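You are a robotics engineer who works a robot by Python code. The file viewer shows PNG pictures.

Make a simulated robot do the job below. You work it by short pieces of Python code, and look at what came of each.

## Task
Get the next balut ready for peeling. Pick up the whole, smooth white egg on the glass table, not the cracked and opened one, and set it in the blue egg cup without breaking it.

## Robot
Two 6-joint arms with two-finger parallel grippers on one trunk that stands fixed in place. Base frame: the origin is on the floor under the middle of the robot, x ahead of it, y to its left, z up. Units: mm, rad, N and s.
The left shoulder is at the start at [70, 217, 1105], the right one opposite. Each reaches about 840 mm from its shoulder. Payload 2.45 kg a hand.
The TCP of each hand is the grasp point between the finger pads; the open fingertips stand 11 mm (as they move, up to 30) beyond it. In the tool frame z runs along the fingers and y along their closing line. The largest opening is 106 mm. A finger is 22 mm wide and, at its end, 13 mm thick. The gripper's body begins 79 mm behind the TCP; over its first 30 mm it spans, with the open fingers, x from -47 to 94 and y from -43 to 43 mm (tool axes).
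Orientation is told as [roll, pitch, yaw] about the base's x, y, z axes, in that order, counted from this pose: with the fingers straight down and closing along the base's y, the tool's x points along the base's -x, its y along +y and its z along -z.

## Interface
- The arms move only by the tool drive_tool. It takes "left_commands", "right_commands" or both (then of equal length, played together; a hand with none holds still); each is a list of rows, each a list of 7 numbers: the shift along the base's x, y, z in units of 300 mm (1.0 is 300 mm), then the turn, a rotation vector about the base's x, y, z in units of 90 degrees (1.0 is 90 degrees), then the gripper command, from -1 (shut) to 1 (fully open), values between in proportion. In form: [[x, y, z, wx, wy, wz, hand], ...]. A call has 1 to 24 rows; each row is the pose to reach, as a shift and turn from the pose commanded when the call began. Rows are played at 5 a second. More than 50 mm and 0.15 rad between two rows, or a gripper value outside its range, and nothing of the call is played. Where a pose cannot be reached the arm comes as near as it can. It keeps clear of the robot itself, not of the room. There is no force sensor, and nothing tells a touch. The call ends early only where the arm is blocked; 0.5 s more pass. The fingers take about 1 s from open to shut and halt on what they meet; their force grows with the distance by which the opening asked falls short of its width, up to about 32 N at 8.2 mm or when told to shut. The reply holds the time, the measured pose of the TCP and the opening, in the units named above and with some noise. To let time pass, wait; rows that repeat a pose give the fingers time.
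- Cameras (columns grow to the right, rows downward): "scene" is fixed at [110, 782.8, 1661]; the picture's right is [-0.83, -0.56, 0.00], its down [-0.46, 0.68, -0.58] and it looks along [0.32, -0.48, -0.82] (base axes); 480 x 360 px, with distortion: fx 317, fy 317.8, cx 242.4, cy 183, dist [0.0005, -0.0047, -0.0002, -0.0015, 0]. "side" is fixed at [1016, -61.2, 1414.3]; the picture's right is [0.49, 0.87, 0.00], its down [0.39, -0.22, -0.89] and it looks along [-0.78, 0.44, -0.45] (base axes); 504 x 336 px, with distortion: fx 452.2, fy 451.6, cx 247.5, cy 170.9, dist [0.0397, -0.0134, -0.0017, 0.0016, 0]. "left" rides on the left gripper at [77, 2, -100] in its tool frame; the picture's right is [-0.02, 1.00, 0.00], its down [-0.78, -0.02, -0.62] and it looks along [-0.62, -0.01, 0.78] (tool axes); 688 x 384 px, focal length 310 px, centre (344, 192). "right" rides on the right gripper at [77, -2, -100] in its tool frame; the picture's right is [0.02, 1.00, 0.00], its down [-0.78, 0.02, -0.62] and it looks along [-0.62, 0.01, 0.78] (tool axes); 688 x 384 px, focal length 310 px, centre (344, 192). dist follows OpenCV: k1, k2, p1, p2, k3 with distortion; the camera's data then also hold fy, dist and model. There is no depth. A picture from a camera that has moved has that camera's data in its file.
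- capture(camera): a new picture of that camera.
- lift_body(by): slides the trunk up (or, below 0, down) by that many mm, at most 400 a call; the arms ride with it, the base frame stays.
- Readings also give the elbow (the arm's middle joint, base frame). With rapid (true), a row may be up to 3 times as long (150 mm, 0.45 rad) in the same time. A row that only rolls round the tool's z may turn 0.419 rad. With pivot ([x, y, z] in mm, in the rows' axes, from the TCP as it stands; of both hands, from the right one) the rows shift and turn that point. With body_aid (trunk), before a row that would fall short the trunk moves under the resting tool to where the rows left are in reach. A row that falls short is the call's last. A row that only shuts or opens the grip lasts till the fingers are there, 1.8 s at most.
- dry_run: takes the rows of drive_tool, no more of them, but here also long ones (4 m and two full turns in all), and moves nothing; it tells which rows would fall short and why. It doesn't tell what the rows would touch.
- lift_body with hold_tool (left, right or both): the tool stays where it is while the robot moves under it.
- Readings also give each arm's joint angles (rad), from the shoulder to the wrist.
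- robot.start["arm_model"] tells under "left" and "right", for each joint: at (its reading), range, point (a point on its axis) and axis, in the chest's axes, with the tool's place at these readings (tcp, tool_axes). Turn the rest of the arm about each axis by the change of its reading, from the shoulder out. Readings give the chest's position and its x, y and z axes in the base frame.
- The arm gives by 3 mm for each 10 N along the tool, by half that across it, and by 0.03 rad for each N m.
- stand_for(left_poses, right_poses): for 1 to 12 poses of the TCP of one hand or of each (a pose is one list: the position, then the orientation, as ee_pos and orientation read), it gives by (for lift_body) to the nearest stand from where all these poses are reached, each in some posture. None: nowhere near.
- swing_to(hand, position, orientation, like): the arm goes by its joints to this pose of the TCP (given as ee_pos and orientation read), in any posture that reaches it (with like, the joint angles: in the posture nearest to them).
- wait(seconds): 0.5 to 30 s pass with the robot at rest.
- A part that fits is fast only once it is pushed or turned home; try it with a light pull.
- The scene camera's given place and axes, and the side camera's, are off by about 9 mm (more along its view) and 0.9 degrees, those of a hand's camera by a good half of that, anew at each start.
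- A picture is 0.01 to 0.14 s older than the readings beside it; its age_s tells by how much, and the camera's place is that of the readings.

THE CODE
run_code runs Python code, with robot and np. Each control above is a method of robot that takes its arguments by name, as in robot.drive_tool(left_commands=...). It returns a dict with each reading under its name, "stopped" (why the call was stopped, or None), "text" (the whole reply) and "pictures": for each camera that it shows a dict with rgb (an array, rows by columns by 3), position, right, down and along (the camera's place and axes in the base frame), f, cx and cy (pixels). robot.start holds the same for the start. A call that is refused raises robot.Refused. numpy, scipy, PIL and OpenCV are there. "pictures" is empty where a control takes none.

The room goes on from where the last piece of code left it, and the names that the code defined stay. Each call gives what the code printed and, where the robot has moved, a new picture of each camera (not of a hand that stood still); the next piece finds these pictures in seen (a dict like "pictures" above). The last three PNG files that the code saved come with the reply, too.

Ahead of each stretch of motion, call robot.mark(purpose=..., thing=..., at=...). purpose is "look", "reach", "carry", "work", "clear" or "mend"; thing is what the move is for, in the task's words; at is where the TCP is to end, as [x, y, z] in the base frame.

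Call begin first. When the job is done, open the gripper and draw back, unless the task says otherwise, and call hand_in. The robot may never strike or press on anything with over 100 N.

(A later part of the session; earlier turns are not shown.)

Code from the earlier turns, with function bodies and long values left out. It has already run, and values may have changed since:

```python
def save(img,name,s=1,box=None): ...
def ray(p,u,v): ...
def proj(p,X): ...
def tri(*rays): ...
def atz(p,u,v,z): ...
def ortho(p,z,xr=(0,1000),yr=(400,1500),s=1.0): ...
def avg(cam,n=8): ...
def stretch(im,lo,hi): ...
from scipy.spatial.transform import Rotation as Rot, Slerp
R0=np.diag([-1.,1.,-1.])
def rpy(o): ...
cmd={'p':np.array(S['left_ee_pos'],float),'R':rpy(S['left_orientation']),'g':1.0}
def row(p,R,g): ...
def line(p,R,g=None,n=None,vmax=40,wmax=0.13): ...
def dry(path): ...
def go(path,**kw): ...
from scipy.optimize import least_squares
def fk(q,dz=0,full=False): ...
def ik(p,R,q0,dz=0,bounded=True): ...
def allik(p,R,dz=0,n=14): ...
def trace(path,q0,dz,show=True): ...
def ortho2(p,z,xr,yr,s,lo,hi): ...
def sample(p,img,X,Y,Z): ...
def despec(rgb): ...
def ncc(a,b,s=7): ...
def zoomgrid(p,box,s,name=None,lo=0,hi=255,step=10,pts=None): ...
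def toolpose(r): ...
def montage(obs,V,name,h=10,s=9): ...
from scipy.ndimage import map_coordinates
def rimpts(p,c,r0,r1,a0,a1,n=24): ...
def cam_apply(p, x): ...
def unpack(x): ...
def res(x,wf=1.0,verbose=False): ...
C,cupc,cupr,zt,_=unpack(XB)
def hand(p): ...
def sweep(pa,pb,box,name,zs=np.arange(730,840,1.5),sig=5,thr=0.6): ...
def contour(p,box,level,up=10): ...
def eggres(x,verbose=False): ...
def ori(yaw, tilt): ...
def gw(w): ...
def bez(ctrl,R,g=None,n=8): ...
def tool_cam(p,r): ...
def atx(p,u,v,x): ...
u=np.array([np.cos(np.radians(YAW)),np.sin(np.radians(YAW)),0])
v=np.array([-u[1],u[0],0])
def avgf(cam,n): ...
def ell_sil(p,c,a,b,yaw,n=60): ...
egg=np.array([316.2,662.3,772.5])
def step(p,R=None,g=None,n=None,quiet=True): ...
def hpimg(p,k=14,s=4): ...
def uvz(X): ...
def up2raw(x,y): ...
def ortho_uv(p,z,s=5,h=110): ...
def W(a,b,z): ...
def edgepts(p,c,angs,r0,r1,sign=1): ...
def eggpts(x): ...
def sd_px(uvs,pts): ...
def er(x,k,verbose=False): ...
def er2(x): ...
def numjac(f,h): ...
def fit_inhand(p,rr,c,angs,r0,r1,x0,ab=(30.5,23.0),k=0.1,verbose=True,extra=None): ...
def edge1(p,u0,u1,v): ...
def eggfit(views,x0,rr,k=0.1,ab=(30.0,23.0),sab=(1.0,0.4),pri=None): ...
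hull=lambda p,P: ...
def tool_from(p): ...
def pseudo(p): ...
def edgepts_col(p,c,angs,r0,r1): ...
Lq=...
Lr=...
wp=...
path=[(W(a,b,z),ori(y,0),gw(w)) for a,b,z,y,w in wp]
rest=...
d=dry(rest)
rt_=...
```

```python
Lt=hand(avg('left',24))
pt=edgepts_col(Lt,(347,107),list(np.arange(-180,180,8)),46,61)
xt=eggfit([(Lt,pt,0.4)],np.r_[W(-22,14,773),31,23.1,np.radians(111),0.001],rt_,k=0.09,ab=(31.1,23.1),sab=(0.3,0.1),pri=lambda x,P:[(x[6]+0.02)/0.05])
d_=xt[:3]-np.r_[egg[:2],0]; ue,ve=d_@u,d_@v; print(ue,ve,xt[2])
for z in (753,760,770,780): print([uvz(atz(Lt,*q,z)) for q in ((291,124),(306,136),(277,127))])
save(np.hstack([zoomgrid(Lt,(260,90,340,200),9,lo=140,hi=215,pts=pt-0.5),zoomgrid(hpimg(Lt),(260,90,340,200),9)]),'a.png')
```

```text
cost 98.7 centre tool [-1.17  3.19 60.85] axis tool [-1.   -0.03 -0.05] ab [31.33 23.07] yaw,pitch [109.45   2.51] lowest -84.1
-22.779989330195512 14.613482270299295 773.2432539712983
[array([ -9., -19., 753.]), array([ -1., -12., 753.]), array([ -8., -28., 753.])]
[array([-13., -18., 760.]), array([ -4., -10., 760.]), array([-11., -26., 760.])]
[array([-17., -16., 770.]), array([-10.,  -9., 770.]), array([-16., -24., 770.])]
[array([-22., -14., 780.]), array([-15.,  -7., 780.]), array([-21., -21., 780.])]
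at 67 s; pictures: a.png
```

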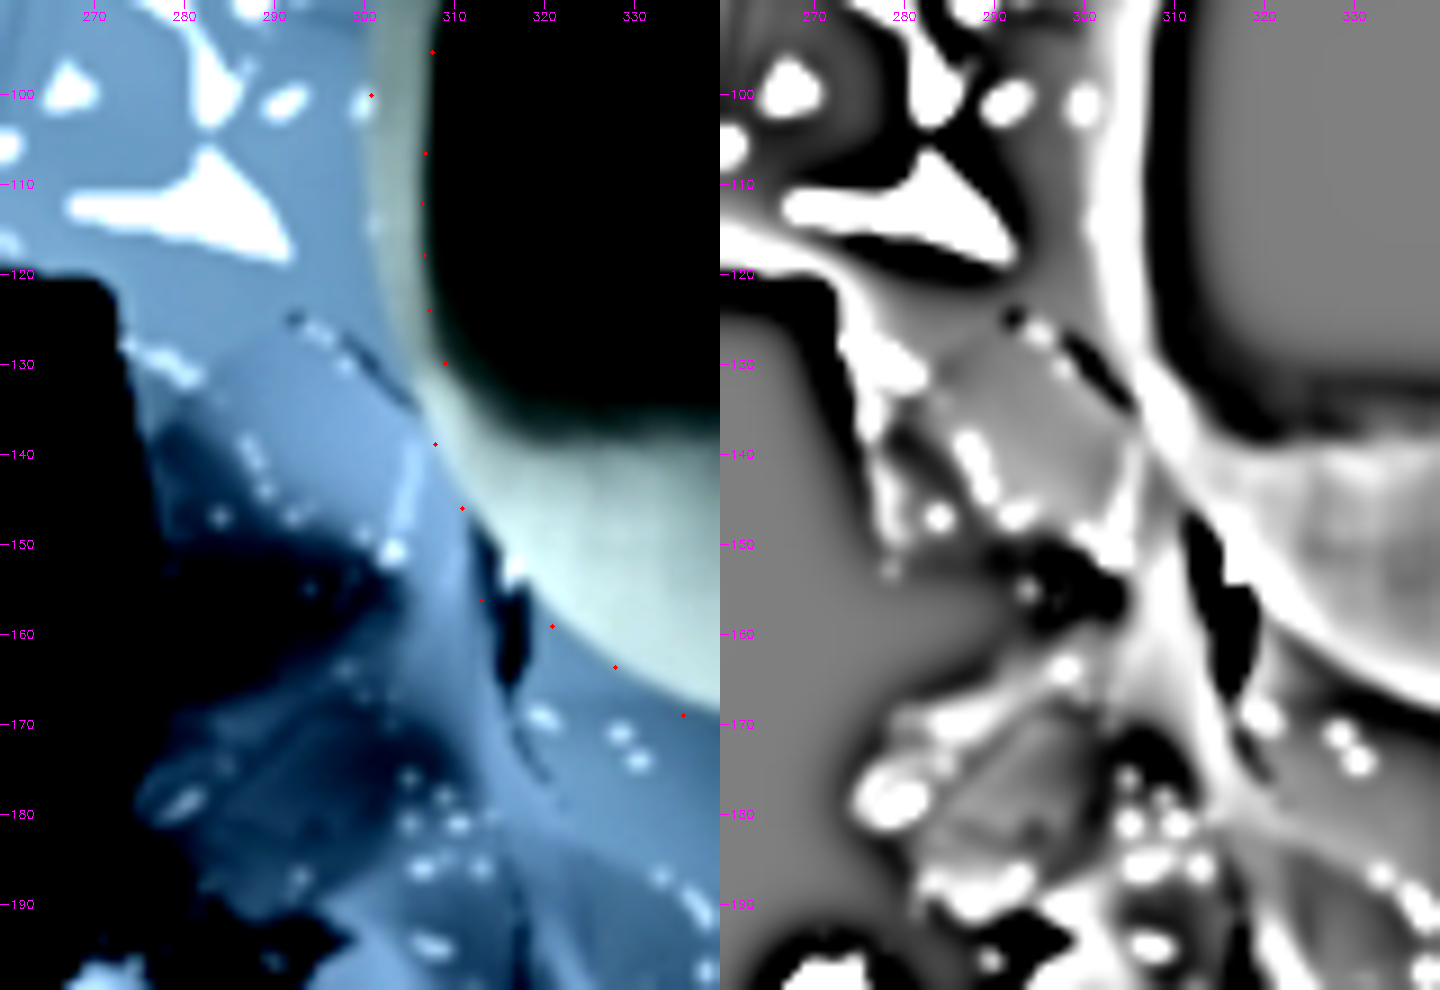

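```python
keep=np.array([not(q[0]<316 and 75<q[1]<160) for q in pt])
pt2=np.vstack([pt[keep],[(300.5,100),(300.5,112),(302.5,124),(303.5,82),(311,146)]])
xt=eggfit([(Lt,pt2,0.4)],xt,rt_,k=0.09,ab=(31.1,23.1),sab=(0.3,0.1),pri=lambda x,P:[(x[6]+0.02)/0.05])
d_=xt[:3]-np.r_[egg[:2],0]; ue,ve=d_@u,d_@v; yw=np.degrees(xt[5]); print(ue,ve,xt[2],yw)
cmd['p']=np.array(rt_['left_ee_pos'])*0.5+cmd['p']*0.5
vg=ve-0.7; ug=ue-6.5
wp=[(ug+1,vg-1,828,56),(ug-1,vg,817,56),(ug-2,vg,804,56),(ug-2,vg,793,56),(ug-2,vg,786,52),(ug-1,vg,783.5,52),(ug,vg,783,52),(ug,vg,783,44),(ug,vg,783,44)]
path=[(W(a,b,z),ori(yw,0),gw(w)) for a,b,z,w in wp]
d=dry(path)
if 'every row' in d['text']:
    r=go(path); print(uvz(r['left_ee_pos']))
    Lu=hand(avg('left',6)); ru=pseudo(Lu); print(ru,uvz(ru['left_ee_pos']))
    zoomgrid(Lu,(220,60,460,300),5,'a.png',lo=20,hi=220,step=20)
```

```text
cost 6.0 centre tool [-0.71  2.99 59.45] axis tool [-1.   -0.03 -0.  ] ab [31.29 23.07] yaw,pitch [109.09  -0.25] lowest -82.6
-23.240729395808785 14.424487324873942 774.6483309638769 109.08640541170915
every row is in reach
clock: 69.4
left_ee_pos: [312.5, 626.5, 783.0]
left_orientation: [0.001, 0.008, 1.912]
left_grip_width: 46.3
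left_joint angles: [-0.215, 1.033, 0.0, 1.072, 1.197, -1.127, 1.435]
left_elbow: [63.8, 471.3, 1149.8]
right_ee_pos: [606.9, 5.0, 1319.9]
right_orientation: [-0.002, 0.003, 0.001]
right_grip_width: 105.9
right_joint angles: [1.934, -0.36, 0.0, 0.091, 0.138, -2.0, 0.396]
right_elbow: [317.0, -111.6, 1434.2]
left joints allow a turn about the tool's z of: [4.363, -1.571]
trunk travel left (down, up): [-777.0, 163.0]
chest position: [3.7, 1.8, 1304.3]
chest axes: [[1.0, 0.0, -0.0028], [0.0, 1.0, -0.0023], [0.0028, 0.0023, 1.0]]
[-32.  17. 783.]
{'left_ee_pos': array([314.29, 627.75, 782.41]), 'left_orientation': array([0.  , 0.01, 1.91])} [-31.  15. 782.]
at 69 s; pictures: scene, left, side, a.png
```

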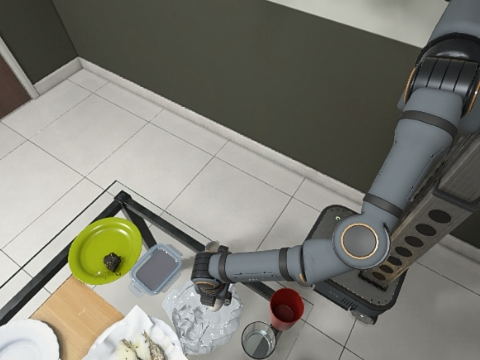

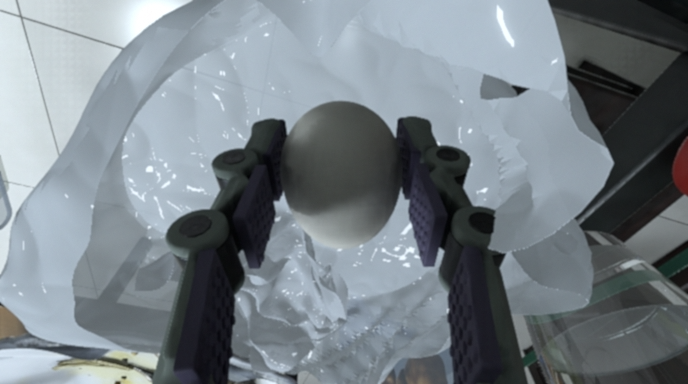

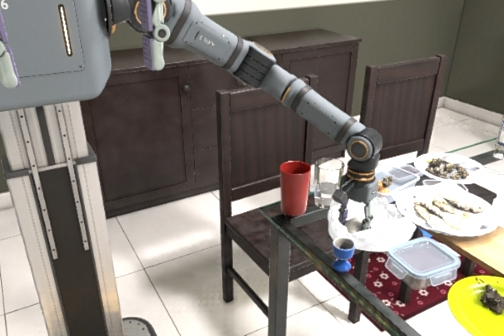

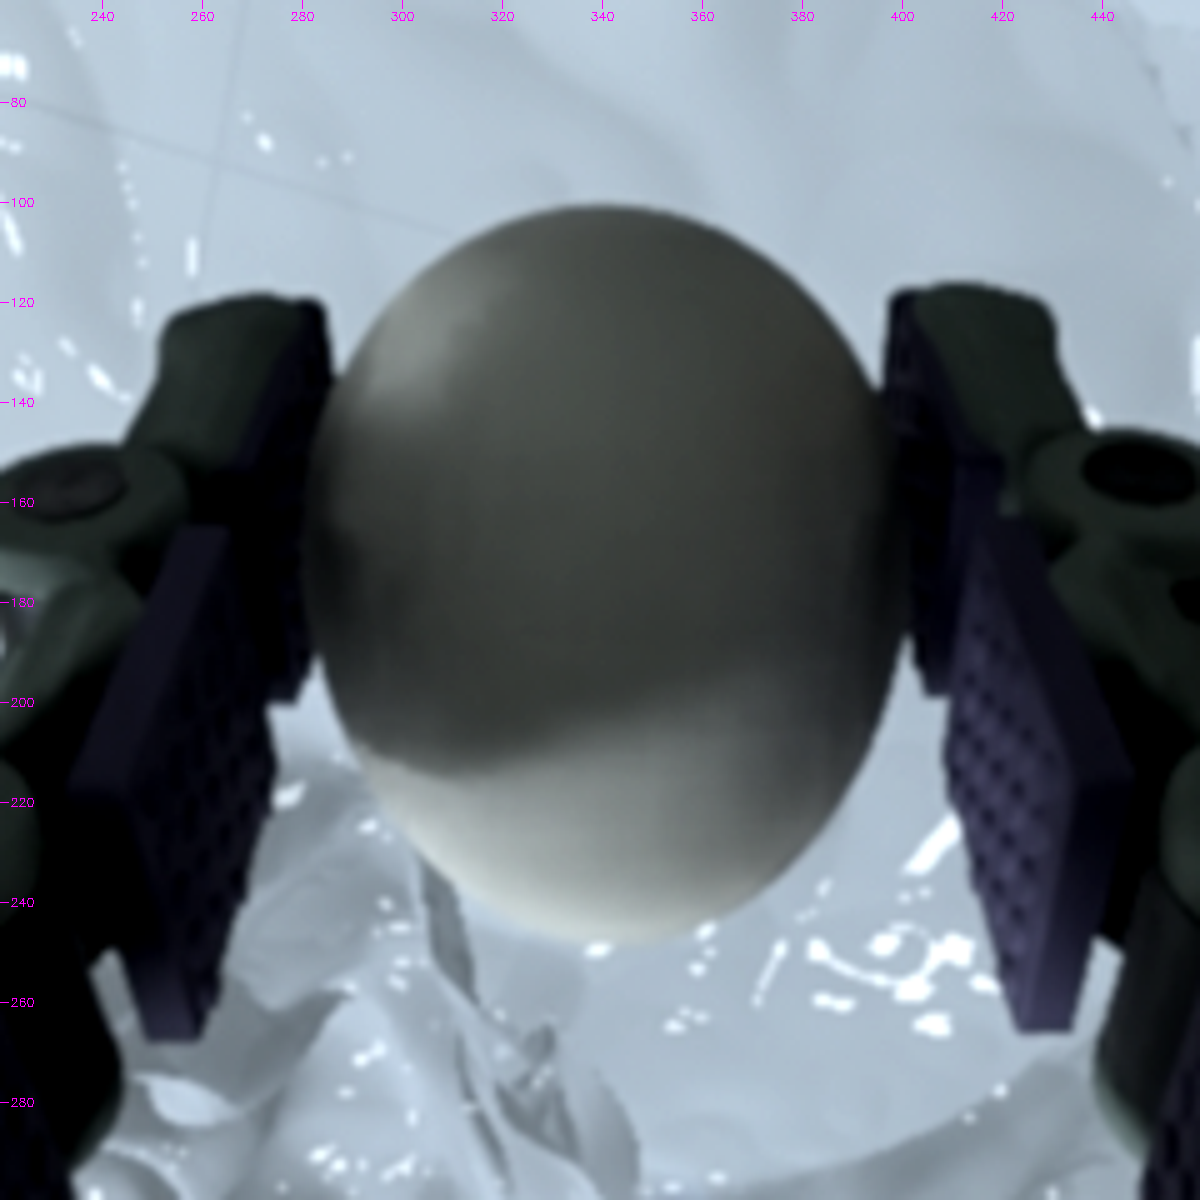

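```python
qn=np.array(r['left_joint angles'])
cmd['p']=np.array(ru['left_ee_pos'])*0.5+cmd['p']*0.5
box=np.array([[x,y,z] for x in(-47,94) for y in(-43,43) for z in(-79,-110)]+[[105,y,z] for y in(-20,20) for z in(-80,-120)]+[[x,y,-200] for x in(-50,50) for y in(-50,50)]+[[x,y,30] for x in(-11,11) for y in (-36,36)]+[[-38,0,10],[24,0,10],[-7,0,33]],float)
def plan(psi,n=22,ptop=(385,540,900)):
    Rf=ori(psi-180,-90); zf=Rf.as_matrix()@R0[:,2]
    pf_=np.r_[cupc[:2],872]-9*zf
    P0_=np.array([335,615,868.]); ctrl=[P0_,np.array([365,590,895.]),np.array(ptop,float),pf_]
    sl=Slerp([0,1],Rot.concatenate([cmd['R'],Rf])); out=[]
    for k in np.linspace(0,1,n+1)[1:]:
        Q=list(ctrl)
        while len(Q)>1: Q=[a+(b-a)*k for a,b in zip(Q[:-1],Q[1:])]
        out.append((Q[0],sl(k),cmd['g']))
    return out
q0,_=ik(np.array([335,615,868.]),cmd['R'],qn,200); print(q0,_)
for psi in (30,45,60,75,90):
    pa=plan(psi); q=q0; worst=0; ms=0; low=1e9; Q=[]
    for p,R,g in pa:
        q2,e=ik(p,R,q,200); worst=max(worst,e); ms=max(ms,np.abs(q2-q).max()); q=q2; Q.append(q)
        low=min(low,(p+box@(R.as_matrix()@R0).T)[:,2].min())
    print(psi,'angle',np.degrees((pa[-1][1]*cmd['R'].inv()).magnitude()).round(),'err',round(worst,1),'maxstep',round(ms,2),'low',round(low),q)
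    if psi in(60,): 
        for (p,R,g),qq in zip(pa,Q): print('   ',p.round(),R.as_matrix()@R0[:,2],qq)
```

```text
[-0.44  1.36  0.    1.32  1.49 -1.09  1.62] 2.509320056464418e-13
30 angle 126.0 err 77.5 maxstep 1.54 low 822 [-0.6   0.6   0.    1.51  1.34  0.79  2.6 ]
45 angle 136.0 err 57.2 maxstep 1.32 low 822 [-0.5   0.46  0.    1.54  1.56  0.9   2.27]
60 angle 146.0 err 55.1 maxstep 0.57 low 822 [-0.37  0.38  0.    1.48  1.68  0.96  2.1 ]
    [339. 611. 872.] [ 0.09 -0.   -1.  ] [-0.71  1.57  0.    1.35  1.8  -0.81  1.66]
    [343. 608. 875.] [ 0.17 -0.   -0.99] [-0.73  1.57  0.    1.35  1.85 -0.72  1.7 ]
    [347. 604. 878.] [ 0.25  0.01 -0.97] [-0.76  1.57  0.    1.35  1.91 -0.63  1.74]
    [350. 599. 880.] [ 0.33  0.02 -0.94] [-0.79  1.57  0.    1.36  1.96 -0.52  1.78]
    [354. 595. 883.] [ 0.41  0.04 -0.91] [-0.83  1.57  0.    1.38  2.01 -0.39  1.82]
    [357. 590. 885.] [ 0.48  0.07 -0.87] [-0.88  1.57  0.    1.42  2.03 -0.23  1.89]
    [360. 585. 887.] [ 0.55  0.1  -0.83] [-0.94  1.57  0.    1.47  1.79 -0.05  2.21]
    [363. 580. 888.] [ 0.61  0.14 -0.78] [-1.    1.57  0.    1.53  2.36  0.15  1.72]
    [366. 575. 889.] [ 0.66  0.18 -0.73] [-1.05  1.57  0.    1.6   2.32  0.34  1.83]
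    [369. 570. 890.] [ 0.7   0.23 -0.67] [-1.09  1.57  0.    1.66  2.34  0.5   1.89]
    [372. 565. 891.] [ 0.74  0.28 -0.61] [-1.12  1.57  0.    1.72  2.35  0.65  1.94]
    [374. 560. 891.] [ 0.76  0.34 -0.55] [-1.14  1.57  0.    1.77  2.37  0.77  1.98]
    [376. 556. 891.] [ 0.78  0.39 -0.49] [-1.15  1.56  0.    1.81  2.39  0.88  2.02]
    [379. 551. 890.] [ 0.79  0.45 -0.43] [-1.04  1.38  0.    1.84  2.36  0.87  1.92]
    [380. 546. 889.] [ 0.78  0.51 -0.36] [-0.87  1.11  0.    1.83  2.28  0.82  1.76]
    [382. 541. 888.] [ 0.77  0.57 -0.3 ] [-0.77  0.93  0.    1.8   2.2   0.82  1.72]
    [384. 537. 886.] [ 0.74  0.62 -0.24] [-0.69  0.79  0.    1.77  2.1   0.84  1.73]
    [385. 533. 884.] [ 0.71  0.68 -0.18] [-0.62  0.66  0.    1.73  2.    0.87  1.77]
    [386. 529. 882.] [ 0.67  0.73 -0.13] [-0.55  0.56  0.    1.68  1.9   0.91  1.83]
    [387. 525. 879.] [ 0.62  0.78 -0.08] [-0.49  0.47  0.    1.63  1.81  0.95  1.9 ]
    [388. 522. 876.] [ 0.56  0.82 -0.04] [-0.42  0.41  0.    1.55  1.72  0.96  2.01]
    [389. 519. 872.] [ 0.5   0.87 -0.  ] [-0.37  0.38  0.    1.48  1.68  0.96  2.1 ]
75 angle 156.0 err 111.4 maxstep 1.73 low 822 [-0.25  0.37  0.    1.35  1.76  0.96  2.07]
90 angle 167.0 err 165.3 maxstep 1.79 low 822 [-0.08  0.38  0.    1.13  1.84  0.96  2.1 ]
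at 69 s; pictures: none, as the robot has not moved
```

```python
def final(psi,z=872):
    Rf=ori(psi-180,-90); zf=Rf.as_matrix()@R0[:,2]
    return np.r_[cupc[:2],z]-9*zf,Rf
for psi in (50,60,75,90):
    pf_,Rf=final(psi)
    qf,e=ik(pf_,Rf,[-0.27,0.27,0,1.28,-1.62,-1.06,-0.92],200); qd,e2=ik(pf_-[0,0,48],Rf,qf,200)
    print(psi,qf,round(e,1),qd,round(e2,1))
    if psi in (60,75):
        for t in np.linspace(0,1,11):
            p,Rm,js=fk(q0+(qf-q0)*t,200,True); B=p+box@Rm.T; k=B[:,2].argmin()
            print('   ',p.round(),Rm[:,2],'low',B[k].round(),'elbow',js[3].round(),'wrist',js[5].round())
```

```text
50 [-0.46  0.41  0.    1.53 -1.54 -0.95 -0.95] 0.0 [-0.35  0.34  0.    1.29 -1.73 -0.94 -0.78] 0.0
60 [-0.36  0.33  0.    1.5  -1.48 -1.07 -1.08] 0.0 [-0.26  0.27  0.    1.25 -1.63 -1.06 -0.91] 0.0
    [335. 615. 868.] [-0.  0. -1.] low [333. 622. 835.] elbow [  70.  508. 1237.] wrist [ 335.  615. 1085.]
    [312. 632. 837.] [-0.05  0.15 -0.99] low [346. 625. 804.] elbow [  58.  500. 1210.] wrist [ 322.  599. 1051.]
    [297. 646. 814.] [-0.06  0.31 -0.95] low [323. 632. 776.] elbow [  47.  489. 1184.] wrist [ 311.  579. 1020.]
    [290. 655. 798.] [-0.05  0.46 -0.89] low [304. 639. 755.] elbow [  37.  475. 1158.] wrist [301. 556. 990.]
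    [290. 658. 789.] [-0.01  0.59 -0.81] low [292. 646. 742.] elbow [  28.  459. 1135.] wrist [293. 530. 964.]
    [297. 654. 787.] [ 0.05  0.71 -0.71] low [287. 651. 740.] elbow [  20.  439. 1112.] wrist [287. 501. 940.]
    [310. 643. 792.] [ 0.13  0.8  -0.59] low [311. 645. 744.] elbow [  13.  418. 1092.] wrist [283. 470. 919.]
    [327. 624. 803.] [ 0.22  0.86 -0.45] low [319. 637. 758.] elbow [   8.  394. 1073.] wrist [280. 437. 902.]
    [347. 597. 821.] [ 0.32  0.9  -0.31] low [333. 622. 783.] elbow [   4.  369. 1057.] wrist [278. 402. 888.]
    [368. 561. 844.] [ 0.41  0.9  -0.16] low [309. 493. 799.] elbow [   1.  342. 1043.] wrist [279. 367. 878.]
    [389. 519. 872.] [ 0.5   0.87 -0.  ] low [332. 320. 822.] elbow [  -1.  313. 1031.] wrist [280. 331. 872.]
75 [-0.19  0.24  0.    1.38 -1.44 -1.28 -1.18] 0.0 [-0.09  0.2   0.    1.12 -1.53 -1.26 -1.01] 0.0
    [335. 615. 868.] [-0.  0. -1.] low [333. 622. 835.] elbow [  70.  508. 1237.] wrist [ 335.  615. 1085.]
    [312. 632. 837.] [-0.05  0.14 -0.99] low [346. 624. 804.] elbow [  59.  499. 1207.] wrist [ 324.  601. 1052.]
    [295. 645. 813.] [-0.09  0.29 -0.95] low [321. 631. 775.] elbow [  49.  487. 1178.] wrist [ 315.  583. 1020.]
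    [287. 653. 795.] [-0.1   0.43 -0.9 ] low [300. 636. 752.] elbow [  42.  471. 1150.] wrist [309. 560. 990.]
    [285. 656. 785.] [-0.09  0.57 -0.82] low [285. 642. 738.] elbow [  37.  452. 1124.] wrist [305. 533. 962.]
    [291. 652. 781.] [-0.06  0.69 -0.72] low [300. 647. 734.] elbow [  34.  430. 1099.] wrist [305. 502. 937.]
    [303. 641. 785.] [-0.02  0.8  -0.6 ] low [300. 642. 737.] elbow [  33.  406. 1076.] wrist [307. 468. 916.]
    [321. 622. 796.] [ 0.04  0.88 -0.47] low [308. 633. 751.] elbow [  33.  379. 1057.] wrist [311. 431. 898.]
    [342. 595. 815.] [ 0.12  0.94 -0.32] low [321. 617. 777.] elbow [  36.  350. 1040.] wrist [317. 392. 885.]
    [366. 561. 840.] [ 0.19  0.97 -0.17] low [323. 480. 796.] elbow [  40.  319. 1026.] wrist [325. 351. 876.]
    [391. 518. 872.] [ 0.26  0.97 -0.  ] low [388. 312. 822.] elbow [  46.  287. 1016.] wrist [335. 308. 872.]
90 [ 0.01  0.19  0.    1.19 -1.4  -1.5  -1.21] 0.0 [ 0.13  0.16  0.    0.88 -1.45 -1.47 -1.02] 0.0
at 69 s; pictures: none, as the robot has not moved
```

```python
def orient(yaw,tilt,roll): # roll about tool z (which is -z of the base at the zero pose)
    return ori(yaw,tilt)*Rot.from_euler('z',-np.radians(roll))
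PSI=65
pf_,Rf=final(PSI,875)
print((orient(PSI,90,180)*Rf.inv()).magnitude())
def carry(pstart,yaw0,n=24):
    ctrl=[np.array(pstart,float),np.array([350,603,885.]),np.array([385,560,895.]),pf_]
    # dense path then equal-angle resampling with soft ends
    T=np.linspace(0,1,400)
    Rs=[orient(yaw0+(PSI-yaw0)*t,90*t,180*t) for t in T]
    ang=np.r_[0,np.cumsum([(b*a.inv()).magnitude() for a,b in zip(Rs[:-1],Rs[1:])])]
    w=np.ones(n); w[0]=w[-1]=0.45; w[1]=w[-2]=0.8; s_=np.cumsum(w)/w.sum()
    out=[]
    for k in np.interp(s_*ang[-1],ang,T):
        Q=list(ctrl)
        while len(Q)>1: Q=[a+(b-a)*k for a,b in zip(Q[:-1],Q[1:])]
        out.append((Q[0],orient(yaw0+(PSI-yaw0)*k,90*k,180*k),cmd['g']))
    return out,ang[-1]
pl_=np.array([328,621,858.])
pa,tot=carry(pl_,yw,30); print(tot)
q,_=ik(pl_,cmd['R'],qn,200); print(q,_)
for p,R,g in pa:
    q,e=ik(p,R,q,200); B=p+box@(R.as_matrix()@R0).T
    print(p.round(),R.as_matrix()@R0[:,2],q,round(e,1),'low',B[B[:,2].argmin()].round())
```

```text
1.7554167342883504e-16
3.996412527807155
[-0.43  1.32  0.    1.28  1.46 -1.09  1.59] 1.652396145815787e-11
[329. 620. 859.] [-0.01  0.02 -1.  ] [-0.43  1.33  0.    1.31  1.43 -1.09  1.57] 0.0 low [327. 628. 826.]
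[331. 619. 861.] [-0.02  0.06 -1.  ] [-0.44  1.34  0.    1.34  1.37 -1.09  1.52] 0.0 low [329. 628. 829.]
[333. 617. 864.] [-0.03  0.11 -0.99] [-0.44  1.34  0.    1.39  1.3  -1.11  1.47] 0.0 low [369. 611. 832.]
[336. 614. 866.] [-0.04  0.16 -0.99] [-0.44  1.33  0.    1.43  1.21 -1.13  1.41] 0.0 low [369. 605. 833.]
[338. 612. 868.] [-0.05  0.22 -0.98] [-0.43  1.32  0.    1.47  1.13 -1.16  1.34] 0.0 low [369. 600. 834.]
[341. 609. 871.] [-0.05  0.27 -0.96] [-0.41  1.3   0.    1.51  1.03 -1.19  1.27] 0.0 low [369. 596. 834.]
[343. 607. 873.] [-0.06  0.32 -0.95] [-0.4   1.27  0.    1.54  0.94 -1.23  1.19] 0.0 low [368. 591. 834.]
[346. 604. 874.] [-0.05  0.37 -0.93] [-0.38  1.24  0.    1.58  0.84 -1.28  1.09] 0.0 low [367. 588. 834.]
[348. 601. 876.] [-0.05  0.42 -0.91] [-0.36  1.2   0.    1.61  0.74 -1.32  0.99] 0.0 low [365. 584. 834.]
[351. 598. 878.] [-0.04  0.46 -0.88] [-0.34  1.15  0.    1.64  0.64 -1.36  0.89] 0.0 low [364. 581. 834.]
[353. 595. 879.] [-0.04  0.51 -0.86] [-0.33  1.11  0.    1.66  0.54 -1.4   0.77] 0.0 low [362. 579. 835.]
[356. 591. 881.] [-0.02  0.56 -0.83] [-0.32  1.06  0.    1.68  0.44 -1.44  0.65] 0.0 low [360. 577. 835.]
[359. 588. 882.] [-0.01  0.6  -0.8 ] [-0.31  1.01  0.    1.7   0.34 -1.46  0.52] 0.0 low [358. 576. 835.]
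[361. 584. 883.] [ 0.01  0.64 -0.76] [-0.3   0.96  0.    1.72  0.23 -1.48  0.39] 0.0 low [357. 575. 836.]
[364. 581. 884.] [ 0.02  0.68 -0.73] [-0.29  0.91  0.    1.74  0.12 -1.5   0.26] 0.0 low [355. 575. 837.]
[366. 577. 884.] [ 0.05  0.72 -0.69] [-0.29  0.85  0.    1.75  0.01 -1.5   0.13] 0.0 low [375. 573. 837.]
[369. 573. 885.] [ 0.07  0.76 -0.65] [-0.29  0.8   0.    1.75 -0.1  -1.5  -0.01] 0.0 low [374. 571. 837.]
[371. 569. 885.] [ 0.09  0.79 -0.61] [-0.29  0.74  0.    1.76 -0.21 -1.49 -0.14] 0.0 low [372. 570. 837.]
[374. 565. 886.] [ 0.12  0.82 -0.56] [-0.29  0.69  0.    1.76 -0.31 -1.47 -0.27] 0.0 low [371. 569. 838.]
[376. 561. 886.] [ 0.15  0.84 -0.51] [-0.3   0.64  0.    1.75 -0.42 -1.44 -0.39] 0.0 low [370. 569. 838.]
[378. 556. 885.] [ 0.17  0.87 -0.47] [-0.3   0.59  0.    1.74 -0.53 -1.41 -0.51] 0.0 low [369. 568. 840.]
[380. 552. 885.] [ 0.2   0.89 -0.41] [-0.3   0.55  0.    1.73 -0.64 -1.37 -0.62] 0.0 low [368. 568. 841.]
[382. 548. 884.] [ 0.24  0.9  -0.36] [-0.31  0.5   0.    1.71 -0.75 -1.33 -0.72] 0.0 low [367. 568. 843.]
[384. 543. 883.] [ 0.27  0.91 -0.31] [-0.31  0.46  0.    1.69 -0.85 -1.29 -0.81] 0.0 low [367. 568. 846.]
[385. 539. 882.] [ 0.3   0.92 -0.25] [-0.32  0.42  0.    1.66 -0.96 -1.25 -0.89] 0.0 low [343. 455. 842.]
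[387. 534. 881.] [ 0.33  0.92 -0.19] [-0.32  0.39  0.    1.63 -1.08 -1.22 -0.97] 0.0 low [336. 457. 838.]
[388. 529. 880.] [ 0.36  0.92 -0.14] [-0.32  0.36  0.    1.59 -1.19 -1.18 -1.03] 0.0 low [330. 459. 834.]
[389. 524. 878.] [ 0.39  0.92 -0.08] [-0.32  0.33  0.    1.54 -1.31 -1.16 -1.08] 0.0 low [324. 462. 831.]
[389. 521. 876.] [ 0.41  0.91 -0.03] [-0.31  0.31  0.    1.5  -1.4  -1.15 -1.11] 0.0 low [264. 356. 829.]
[390. 518. 875.] [ 0.42  0.91 -0.  ] [-0.31  0.3   0.    1.48 -1.45 -1.14 -1.13] 0.0 low [260. 358. 825.]
at 69 s; pictures: none, as the robot has not moved
```

```python
p0=cmd['p'].copy()
lift=[(p0+np.array(d_),cmd['R'],cmd['g']) for d_ in ([0,0,3],[0.5,0,11],[1.5,-0.5,23],[3.5,-1.5,37],[6.5,-3,51],[10,-5,63],[13,-6.5,72])]
print(p0,lift[-1][0])
first=lift+pa[1:6]
d=dry(first)
if 'every row' in d['text']:
    robot.mark(purpose="carry",thing="whole white egg",at=[390,518,828])
    r=go(first)
    Lv=hand(robot.capture(camera='left')['pictures']['left'])
    zoomgrid(Lv,(200,40,500,320),4,'a.png',lo=10,hi=230,step=20)
```

```text
[314.74 628.65 782.71] [327.74 622.15 854.71]
every row is in reach
Traceback (most recent call last):
  File "code65", line 9, in <module>
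    r=go(first)
  File "code5", line 20, in go
    r=robot.drive_tool(left_commands=[row(*q) for q in path],**kw)
Refused: row 8 steps farther than a row can; nothing moved
at 69 s; pictures: scene, side
```

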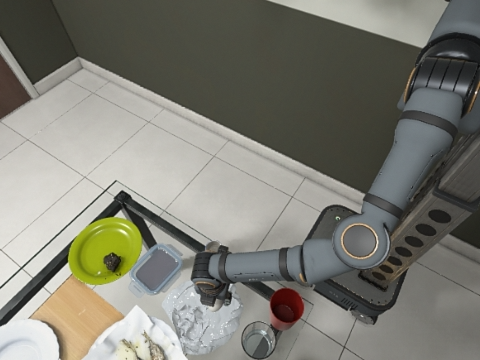

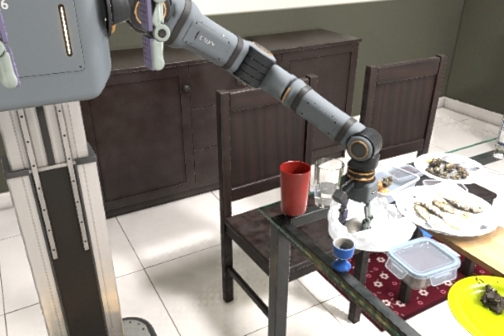

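```python
first=lift+pa[0:6]
print([round((b[1]*a[1].inv()).magnitude(),3) for a,b in zip(pa[:-1],pa[1:])])
robot.mark(purpose="carry",thing="whole white egg",at=[390,518,828])
r=go(first)
Lv=hand(robot.capture(camera='left')['pictures']['left'])
zoomgrid(Lv,(200,40,500,320),4,'a.png',lo=10,hi=230,step=20)
```

```text
[0.112, 0.14, 0.14, 0.14, 0.14, 0.14, 0.14, 0.14, 0.14, 0.14, 0.14, 0.14, 0.14, 0.14, 0.14, 0.14, 0.14, 0.14, 0.14, 0.14, 0.14, 0.14, 0.14, 0.14, 0.14, 0.14, 0.14, 0.112, 0.063]
clock: 73.2
left_ee_pos: [338.8, 610.2, 870.3]
left_orientation: [0.146, -0.227, 1.205]
left_grip_width: 46.3
left_joint angles: [-0.492, 1.382, 0.0, 1.529, 1.108, -1.133, 1.311]
left_elbow: [68.1, 509.3, 1243.4]
right_ee_pos: [607.0, 5.0, 1320.0]
right_orientation: [-0.002, 0.003, -0.001]
right_grip_width: 105.9
right_joint angles: [1.936, -0.361, 0.0, 0.091, 0.138, -2.0, 0.396]
right_elbow: [317.0, -111.6, 1434.2]
left joints allow a turn about the tool's z of: [4.189, -1.571]
trunk travel left (down, up): [-777.0, 163.0]
chest position: [3.8, 1.8, 1304.4]
chest axes: [[1.0, 0.0, -0.0029], [0.0, 1.0, -0.0023], [0.0029, 0.0023, 1.0]]
at 73 s; pictures: scene, left, side, a.png
```

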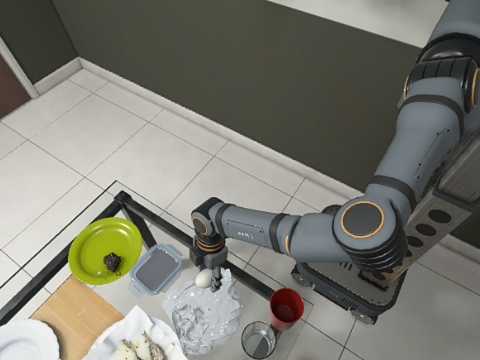

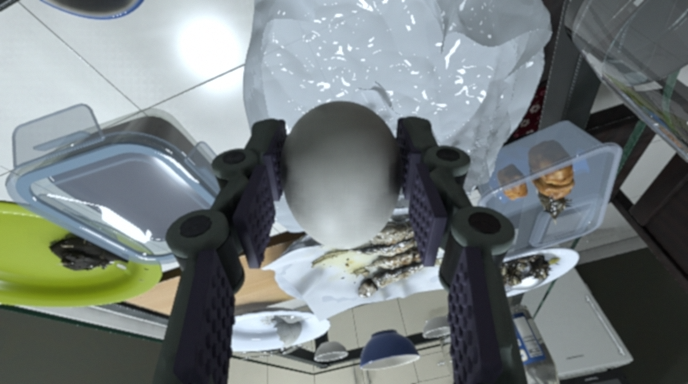

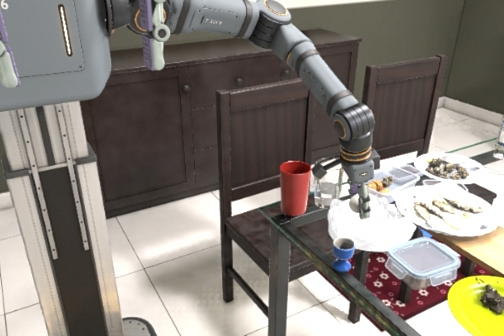

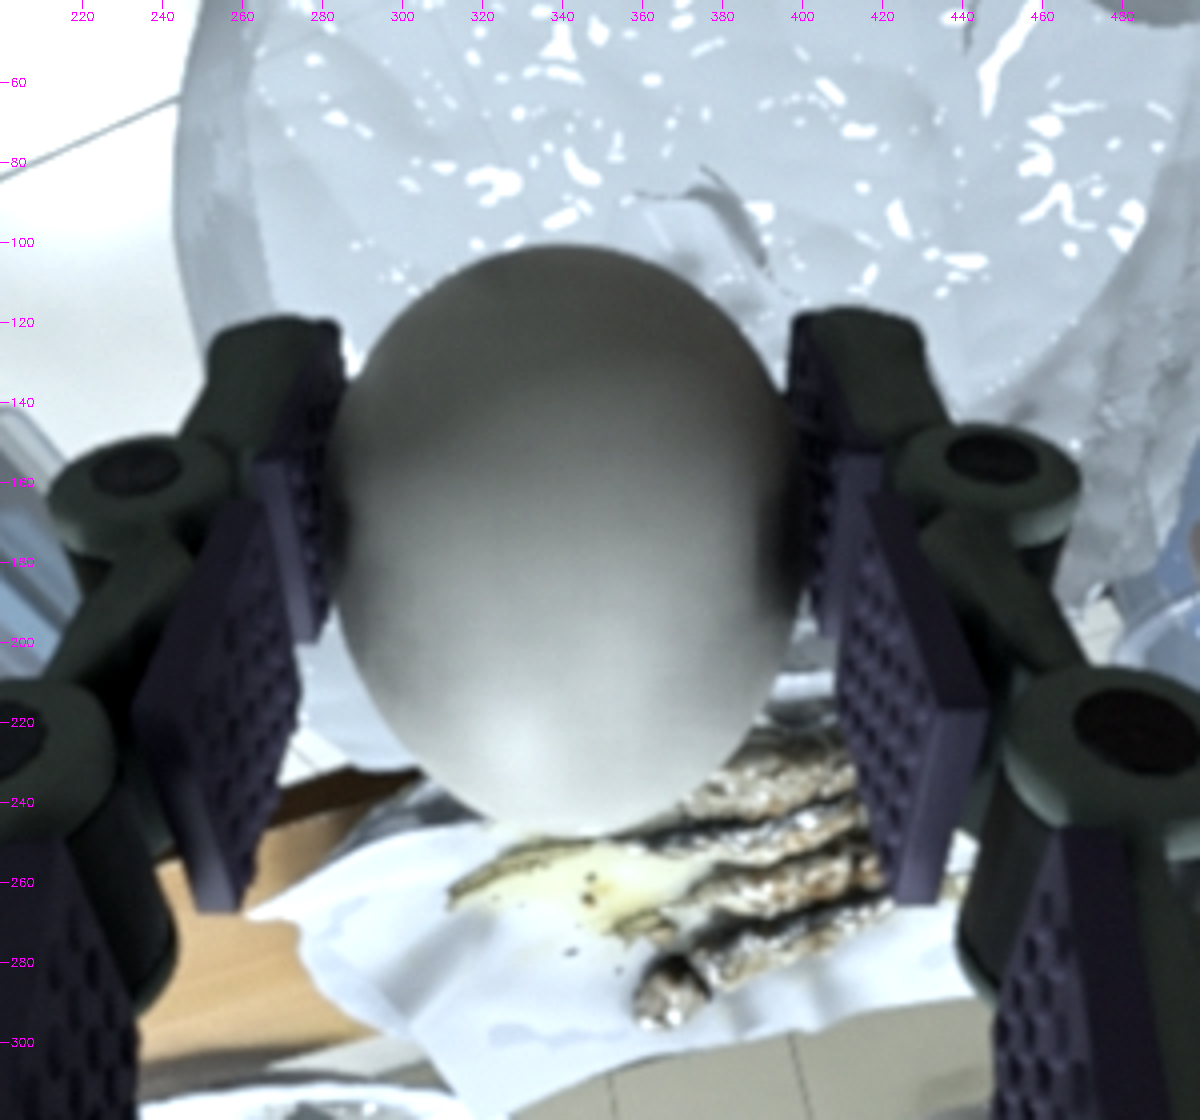

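```python
rest=pa[6:]
rows_=np.array([row(*q) for q in rest]); print(np.linalg.norm(rows_[-1,3:6])*90, np.linalg.norm(np.diff(rows_[:,3:6],axis=0),axis=1).max()*np.pi/2)
d=dry(rest)
if 'every row' in d['text']:
    try:
        r=go(rest)
    except robot.Refused as e:
        print('refused',e)
    Lw=hand(avg('left',8)); rw=pseudo(Lw); print(rw); sdw=avg('side',8); scw=avg('scene',8)
    zoomgrid(Lw,(200,60,500,384),4,'a.png',step=20)
    save(np.hstack([zoomgrid(sdw,(305,185,385,280),10),zoomgrid(scw,(180,195,260,290),10)]),'b.png')
```

```text
177.21924507086527 0.16253787086679597
every row is in reach
clock: 79.3
left_ee_pos: [386.8, 518.3, 875.6]
left_orientation: [3.089, 1.565, 1.081]
left_grip_width: 46.3
left_joint angles: [-0.328, 0.3, 0.0, 1.501, -1.457, -1.152, -1.131]
left_elbow: [5.3, 305.1, 1026.1]
right_ee_pos: [606.7, 4.7, 1320.3]
right_orientation: [-0.002, 0.003, -0.001]
right_grip_width: 105.9
right_joint angles: [1.932, -0.363, 0.0, 0.093, 0.138, -2.0, 0.398]
right_elbow: [322.4, -113.3, 1432.3]
left joints allow a turn about the tool's z of: [1.745, -4.014]
trunk travel left (down, up): [-777.0, 163.0]
chest position: [3.9, 1.7, 1304.7]
chest axes: [[1.0, 0.0, -0.0027], [0.0, 1.0, -0.0014], [0.0027, 0.0014, 1.0]]
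{'left_ee_pos': array([384.78, 519.1 , 876.14]), 'left_orientation': array([-3.03,  1.57,  1.24])}
at 79 s; pictures: scene, left, side, a.png, b.png
```

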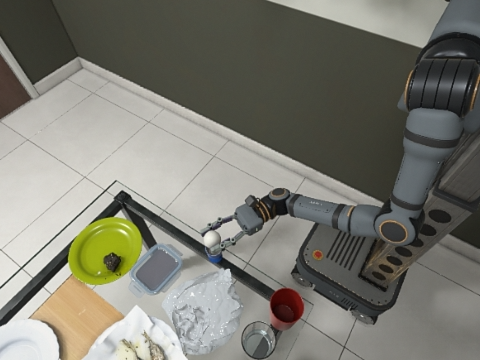

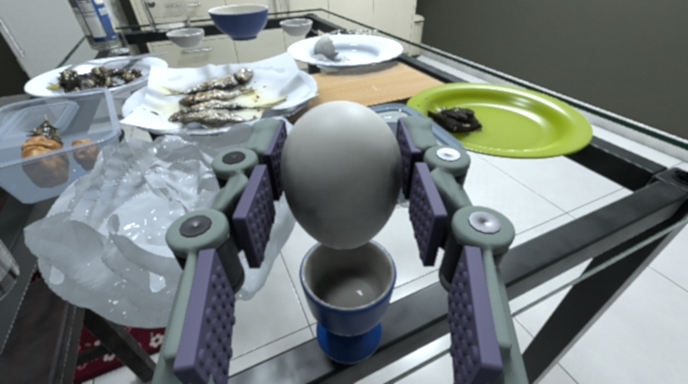

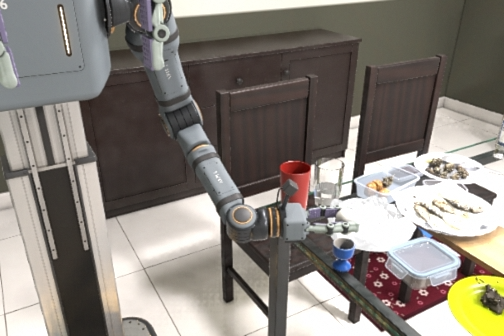

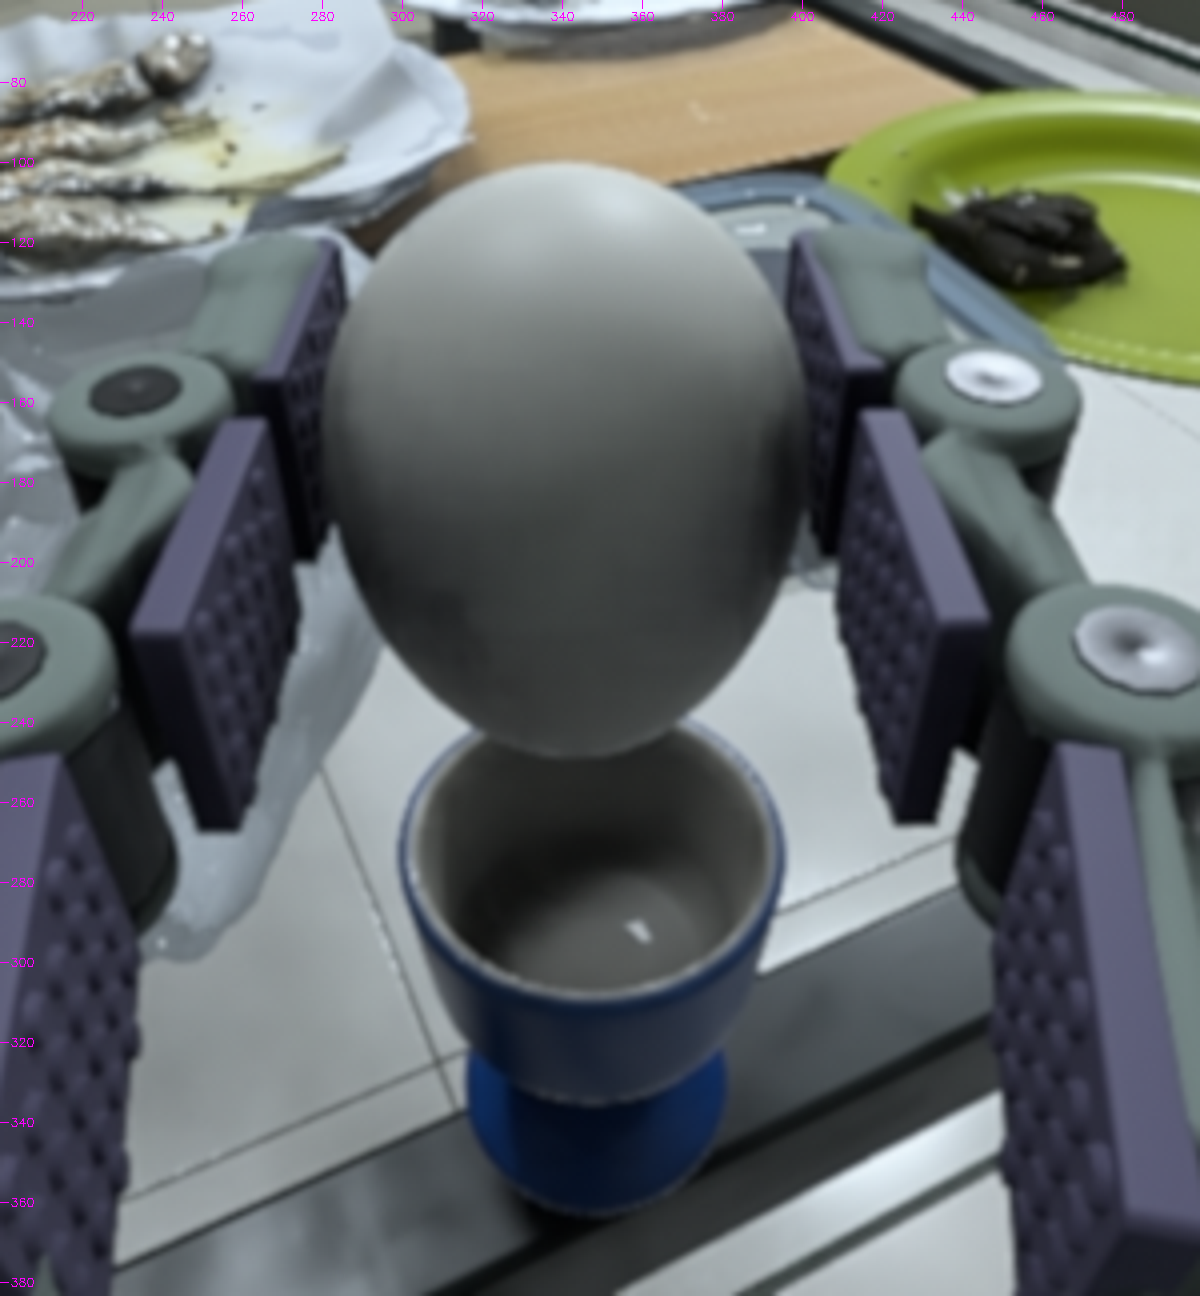

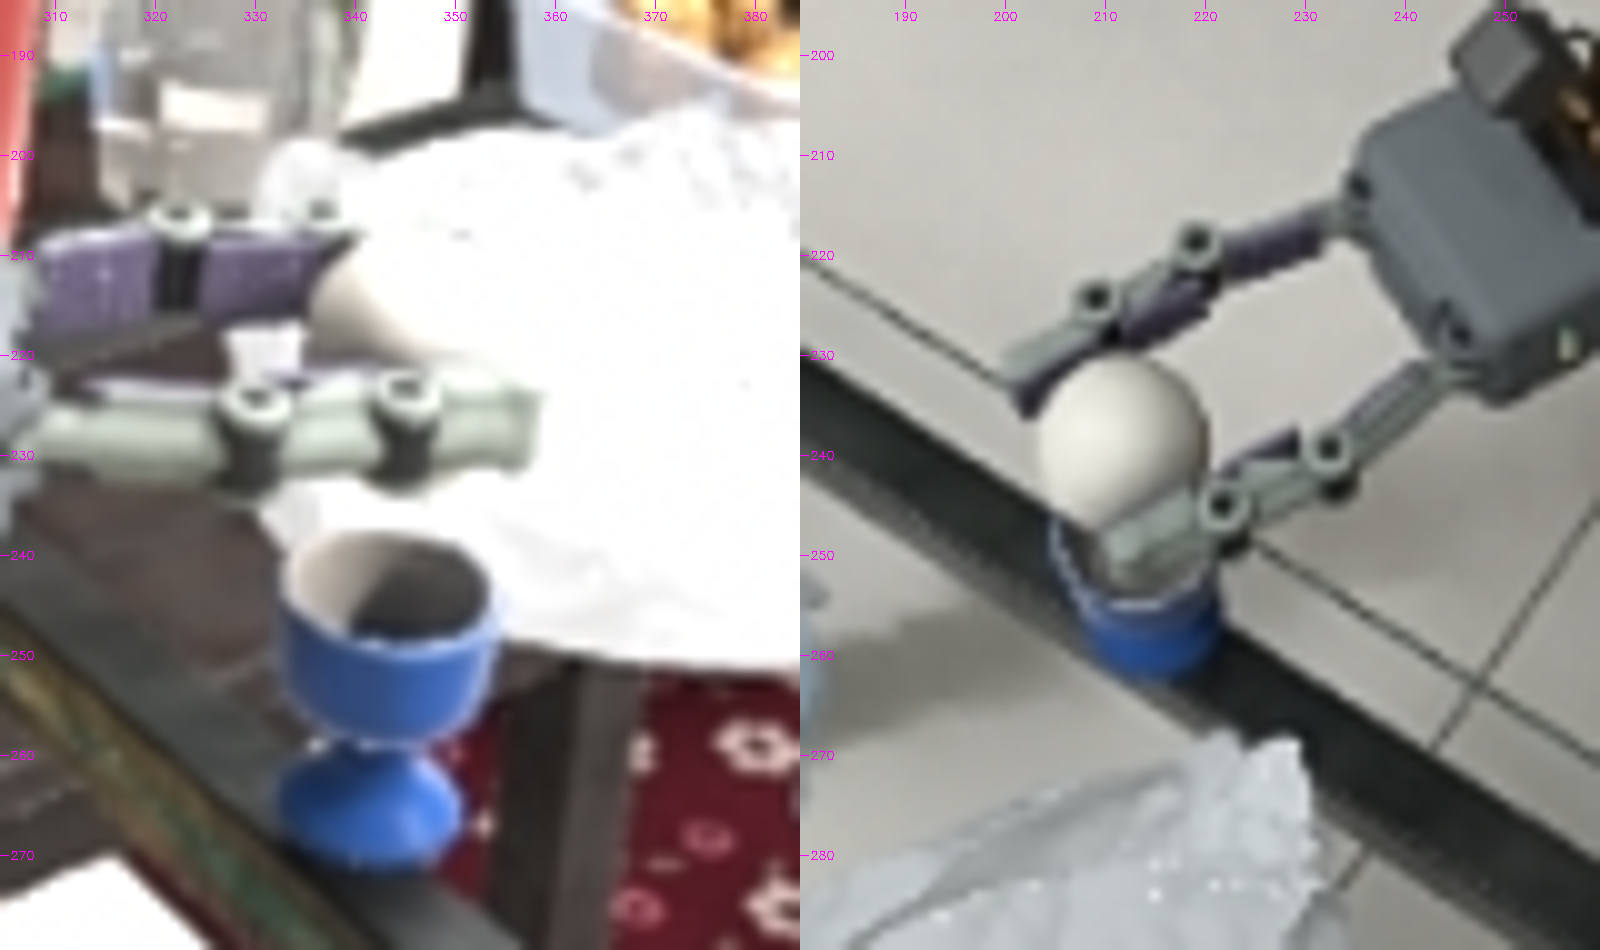

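```python
Lw=hand(avg('left',30)); rw=pseudo(Lw); tpw,tRw=tool_from(Lw); print(tpw,tRw)
def ring(p,c,ra,rb,angs,h=5):
    im=p['rgb'].astype(float); b=im[...,2]-im[...,0]; out=[]
    for a in np.radians(angs):
        re_=1/np.sqrt((np.cos(a)/ra)**2+(np.sin(a)/rb)**2); rr=np.arange(re_-h,re_+h,0.1); uu=c[0]+rr*np.cos(a); vv=c[1]+rr*np.sin(a)
        s=map_coordinates(b,[vv-0.5,uu-0.5],order=3); k=s.argmax(); out.append((uu[k],vv[k]))
    return np.array(out)
rp_=ring(Lw,(348,273),47.5,38.5,list(np.arange(-50,226,8)),3.5)
def cupres(x):
    return np.array([np.hypot(*(atz(Lw,a,b,x[2])-x[:3])[:2])-x[3] for a,b in rp_])
for R_ in (23.7,24.0,24.3):
    s=least_squares(lambda x:cupres(np.r_[x,R_]),cupc,loss='soft_l1',f_scale=0.3); print(R_,s.x,np.abs(s.fun).mean())
pw=edgepts_col(Lw,(341.5,174.5),list(np.arange(-140,-40,8)),60,74)
pw=np.vstack([edgepts(Lw,(341.5,174.5),list(np.arange(18,55,6))+list(np.arange(128,165,6)),56,74),np.array([(341,100.3),(325,102.3),(310,108.5),(298,119),(357,102.5),(370,108),(382,118),(343,249.3),(330,247.3),(357,247.3),(280.3,168),(402,166)])])
def eggpts_g(x,k=0.09,a=31.1,b=23.1):
    ph=np.linspace(0,np.pi,61); s=np.cos(ph); rr=b*np.sin(ph)*(1-k*s); th=np.linspace(0,2*np.pi,60,endpoint=False)
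    P=np.stack([np.outer(rr,np.cos(th)).ravel(),np.outer(rr,np.sin(th)).ravel(),np.repeat(-a*s,60)],1)
    return P@Rot.from_rotvec([x[3],x[4],0]).as_matrix().T+x[:3]
f=lambda x:np.r_[sd_px(proj(Lw,eggpts_g(x)),pw)/0.5,x[3:]/0.07]
s=least_squares(f,np.r_[tpw+tRw@[-7,1,10],0.001,0.001],jac=numjac(f,[.1,.1,.1,.005,.005]),x_scale=[1,1,1,.05,.05],loss='soft_l1'); xw=s.x
print('egg',xw[:3],np.degrees(xw[3:]),s.cost,'tool',tRw.T@(xw[:3]-tpw))
pu=edgepts_col(Lu,(341.5,174.5),list(np.arange(-140,-38,8))+list(np.arange(20,160,8)),60,74)
xu=eggfit([(Lu,pu,0.4)],np.r_[ru['left_ee_pos']+7*u-[0,0,10],31,23.1,np.radians(110),0.001],ru,k=0.09,ab=(31.1,23.1),sab=(0.3,0.1),pri=lambda x,P:[(x[6]+0.02)/0.05])
zoomgrid(Lw,(270,90,420,370),5,'a.png',step=20,hi=200,pts=np.vstack([rp_,pw,hull(Lw,eggpts_g(xw))[::3]])-0.5)
zoomgrid(Lw,(290,225,405,345),11,'b.png',step=10,hi=170)
```

```text
[384.78 519.1  876.14] [[-0.    0.91  0.42]
 [-0.   -0.42  0.91]
 [ 1.   -0.    0.  ]]
23.7 [390.74 526.63 815.26] 0.11712734057034117
24.0 [391.25 527.77 813.63] 0.11857318240490966
24.3 [391.76 528.91 812.01] 0.12001805072747303
egg [389.83 527.75 870.35] [-5.    1.23] 3.3424003946472167 tool [-5.84  0.91  9.96]
cost 20.8 centre tool [-6.16  0.92  9.97] axis tool [-1.    0.02 -0.05] ab [31.13 23.1 ] yaw,pitch [110.57   2.35] lowest -33.3
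at 79 s; pictures: a.png, b.png
```

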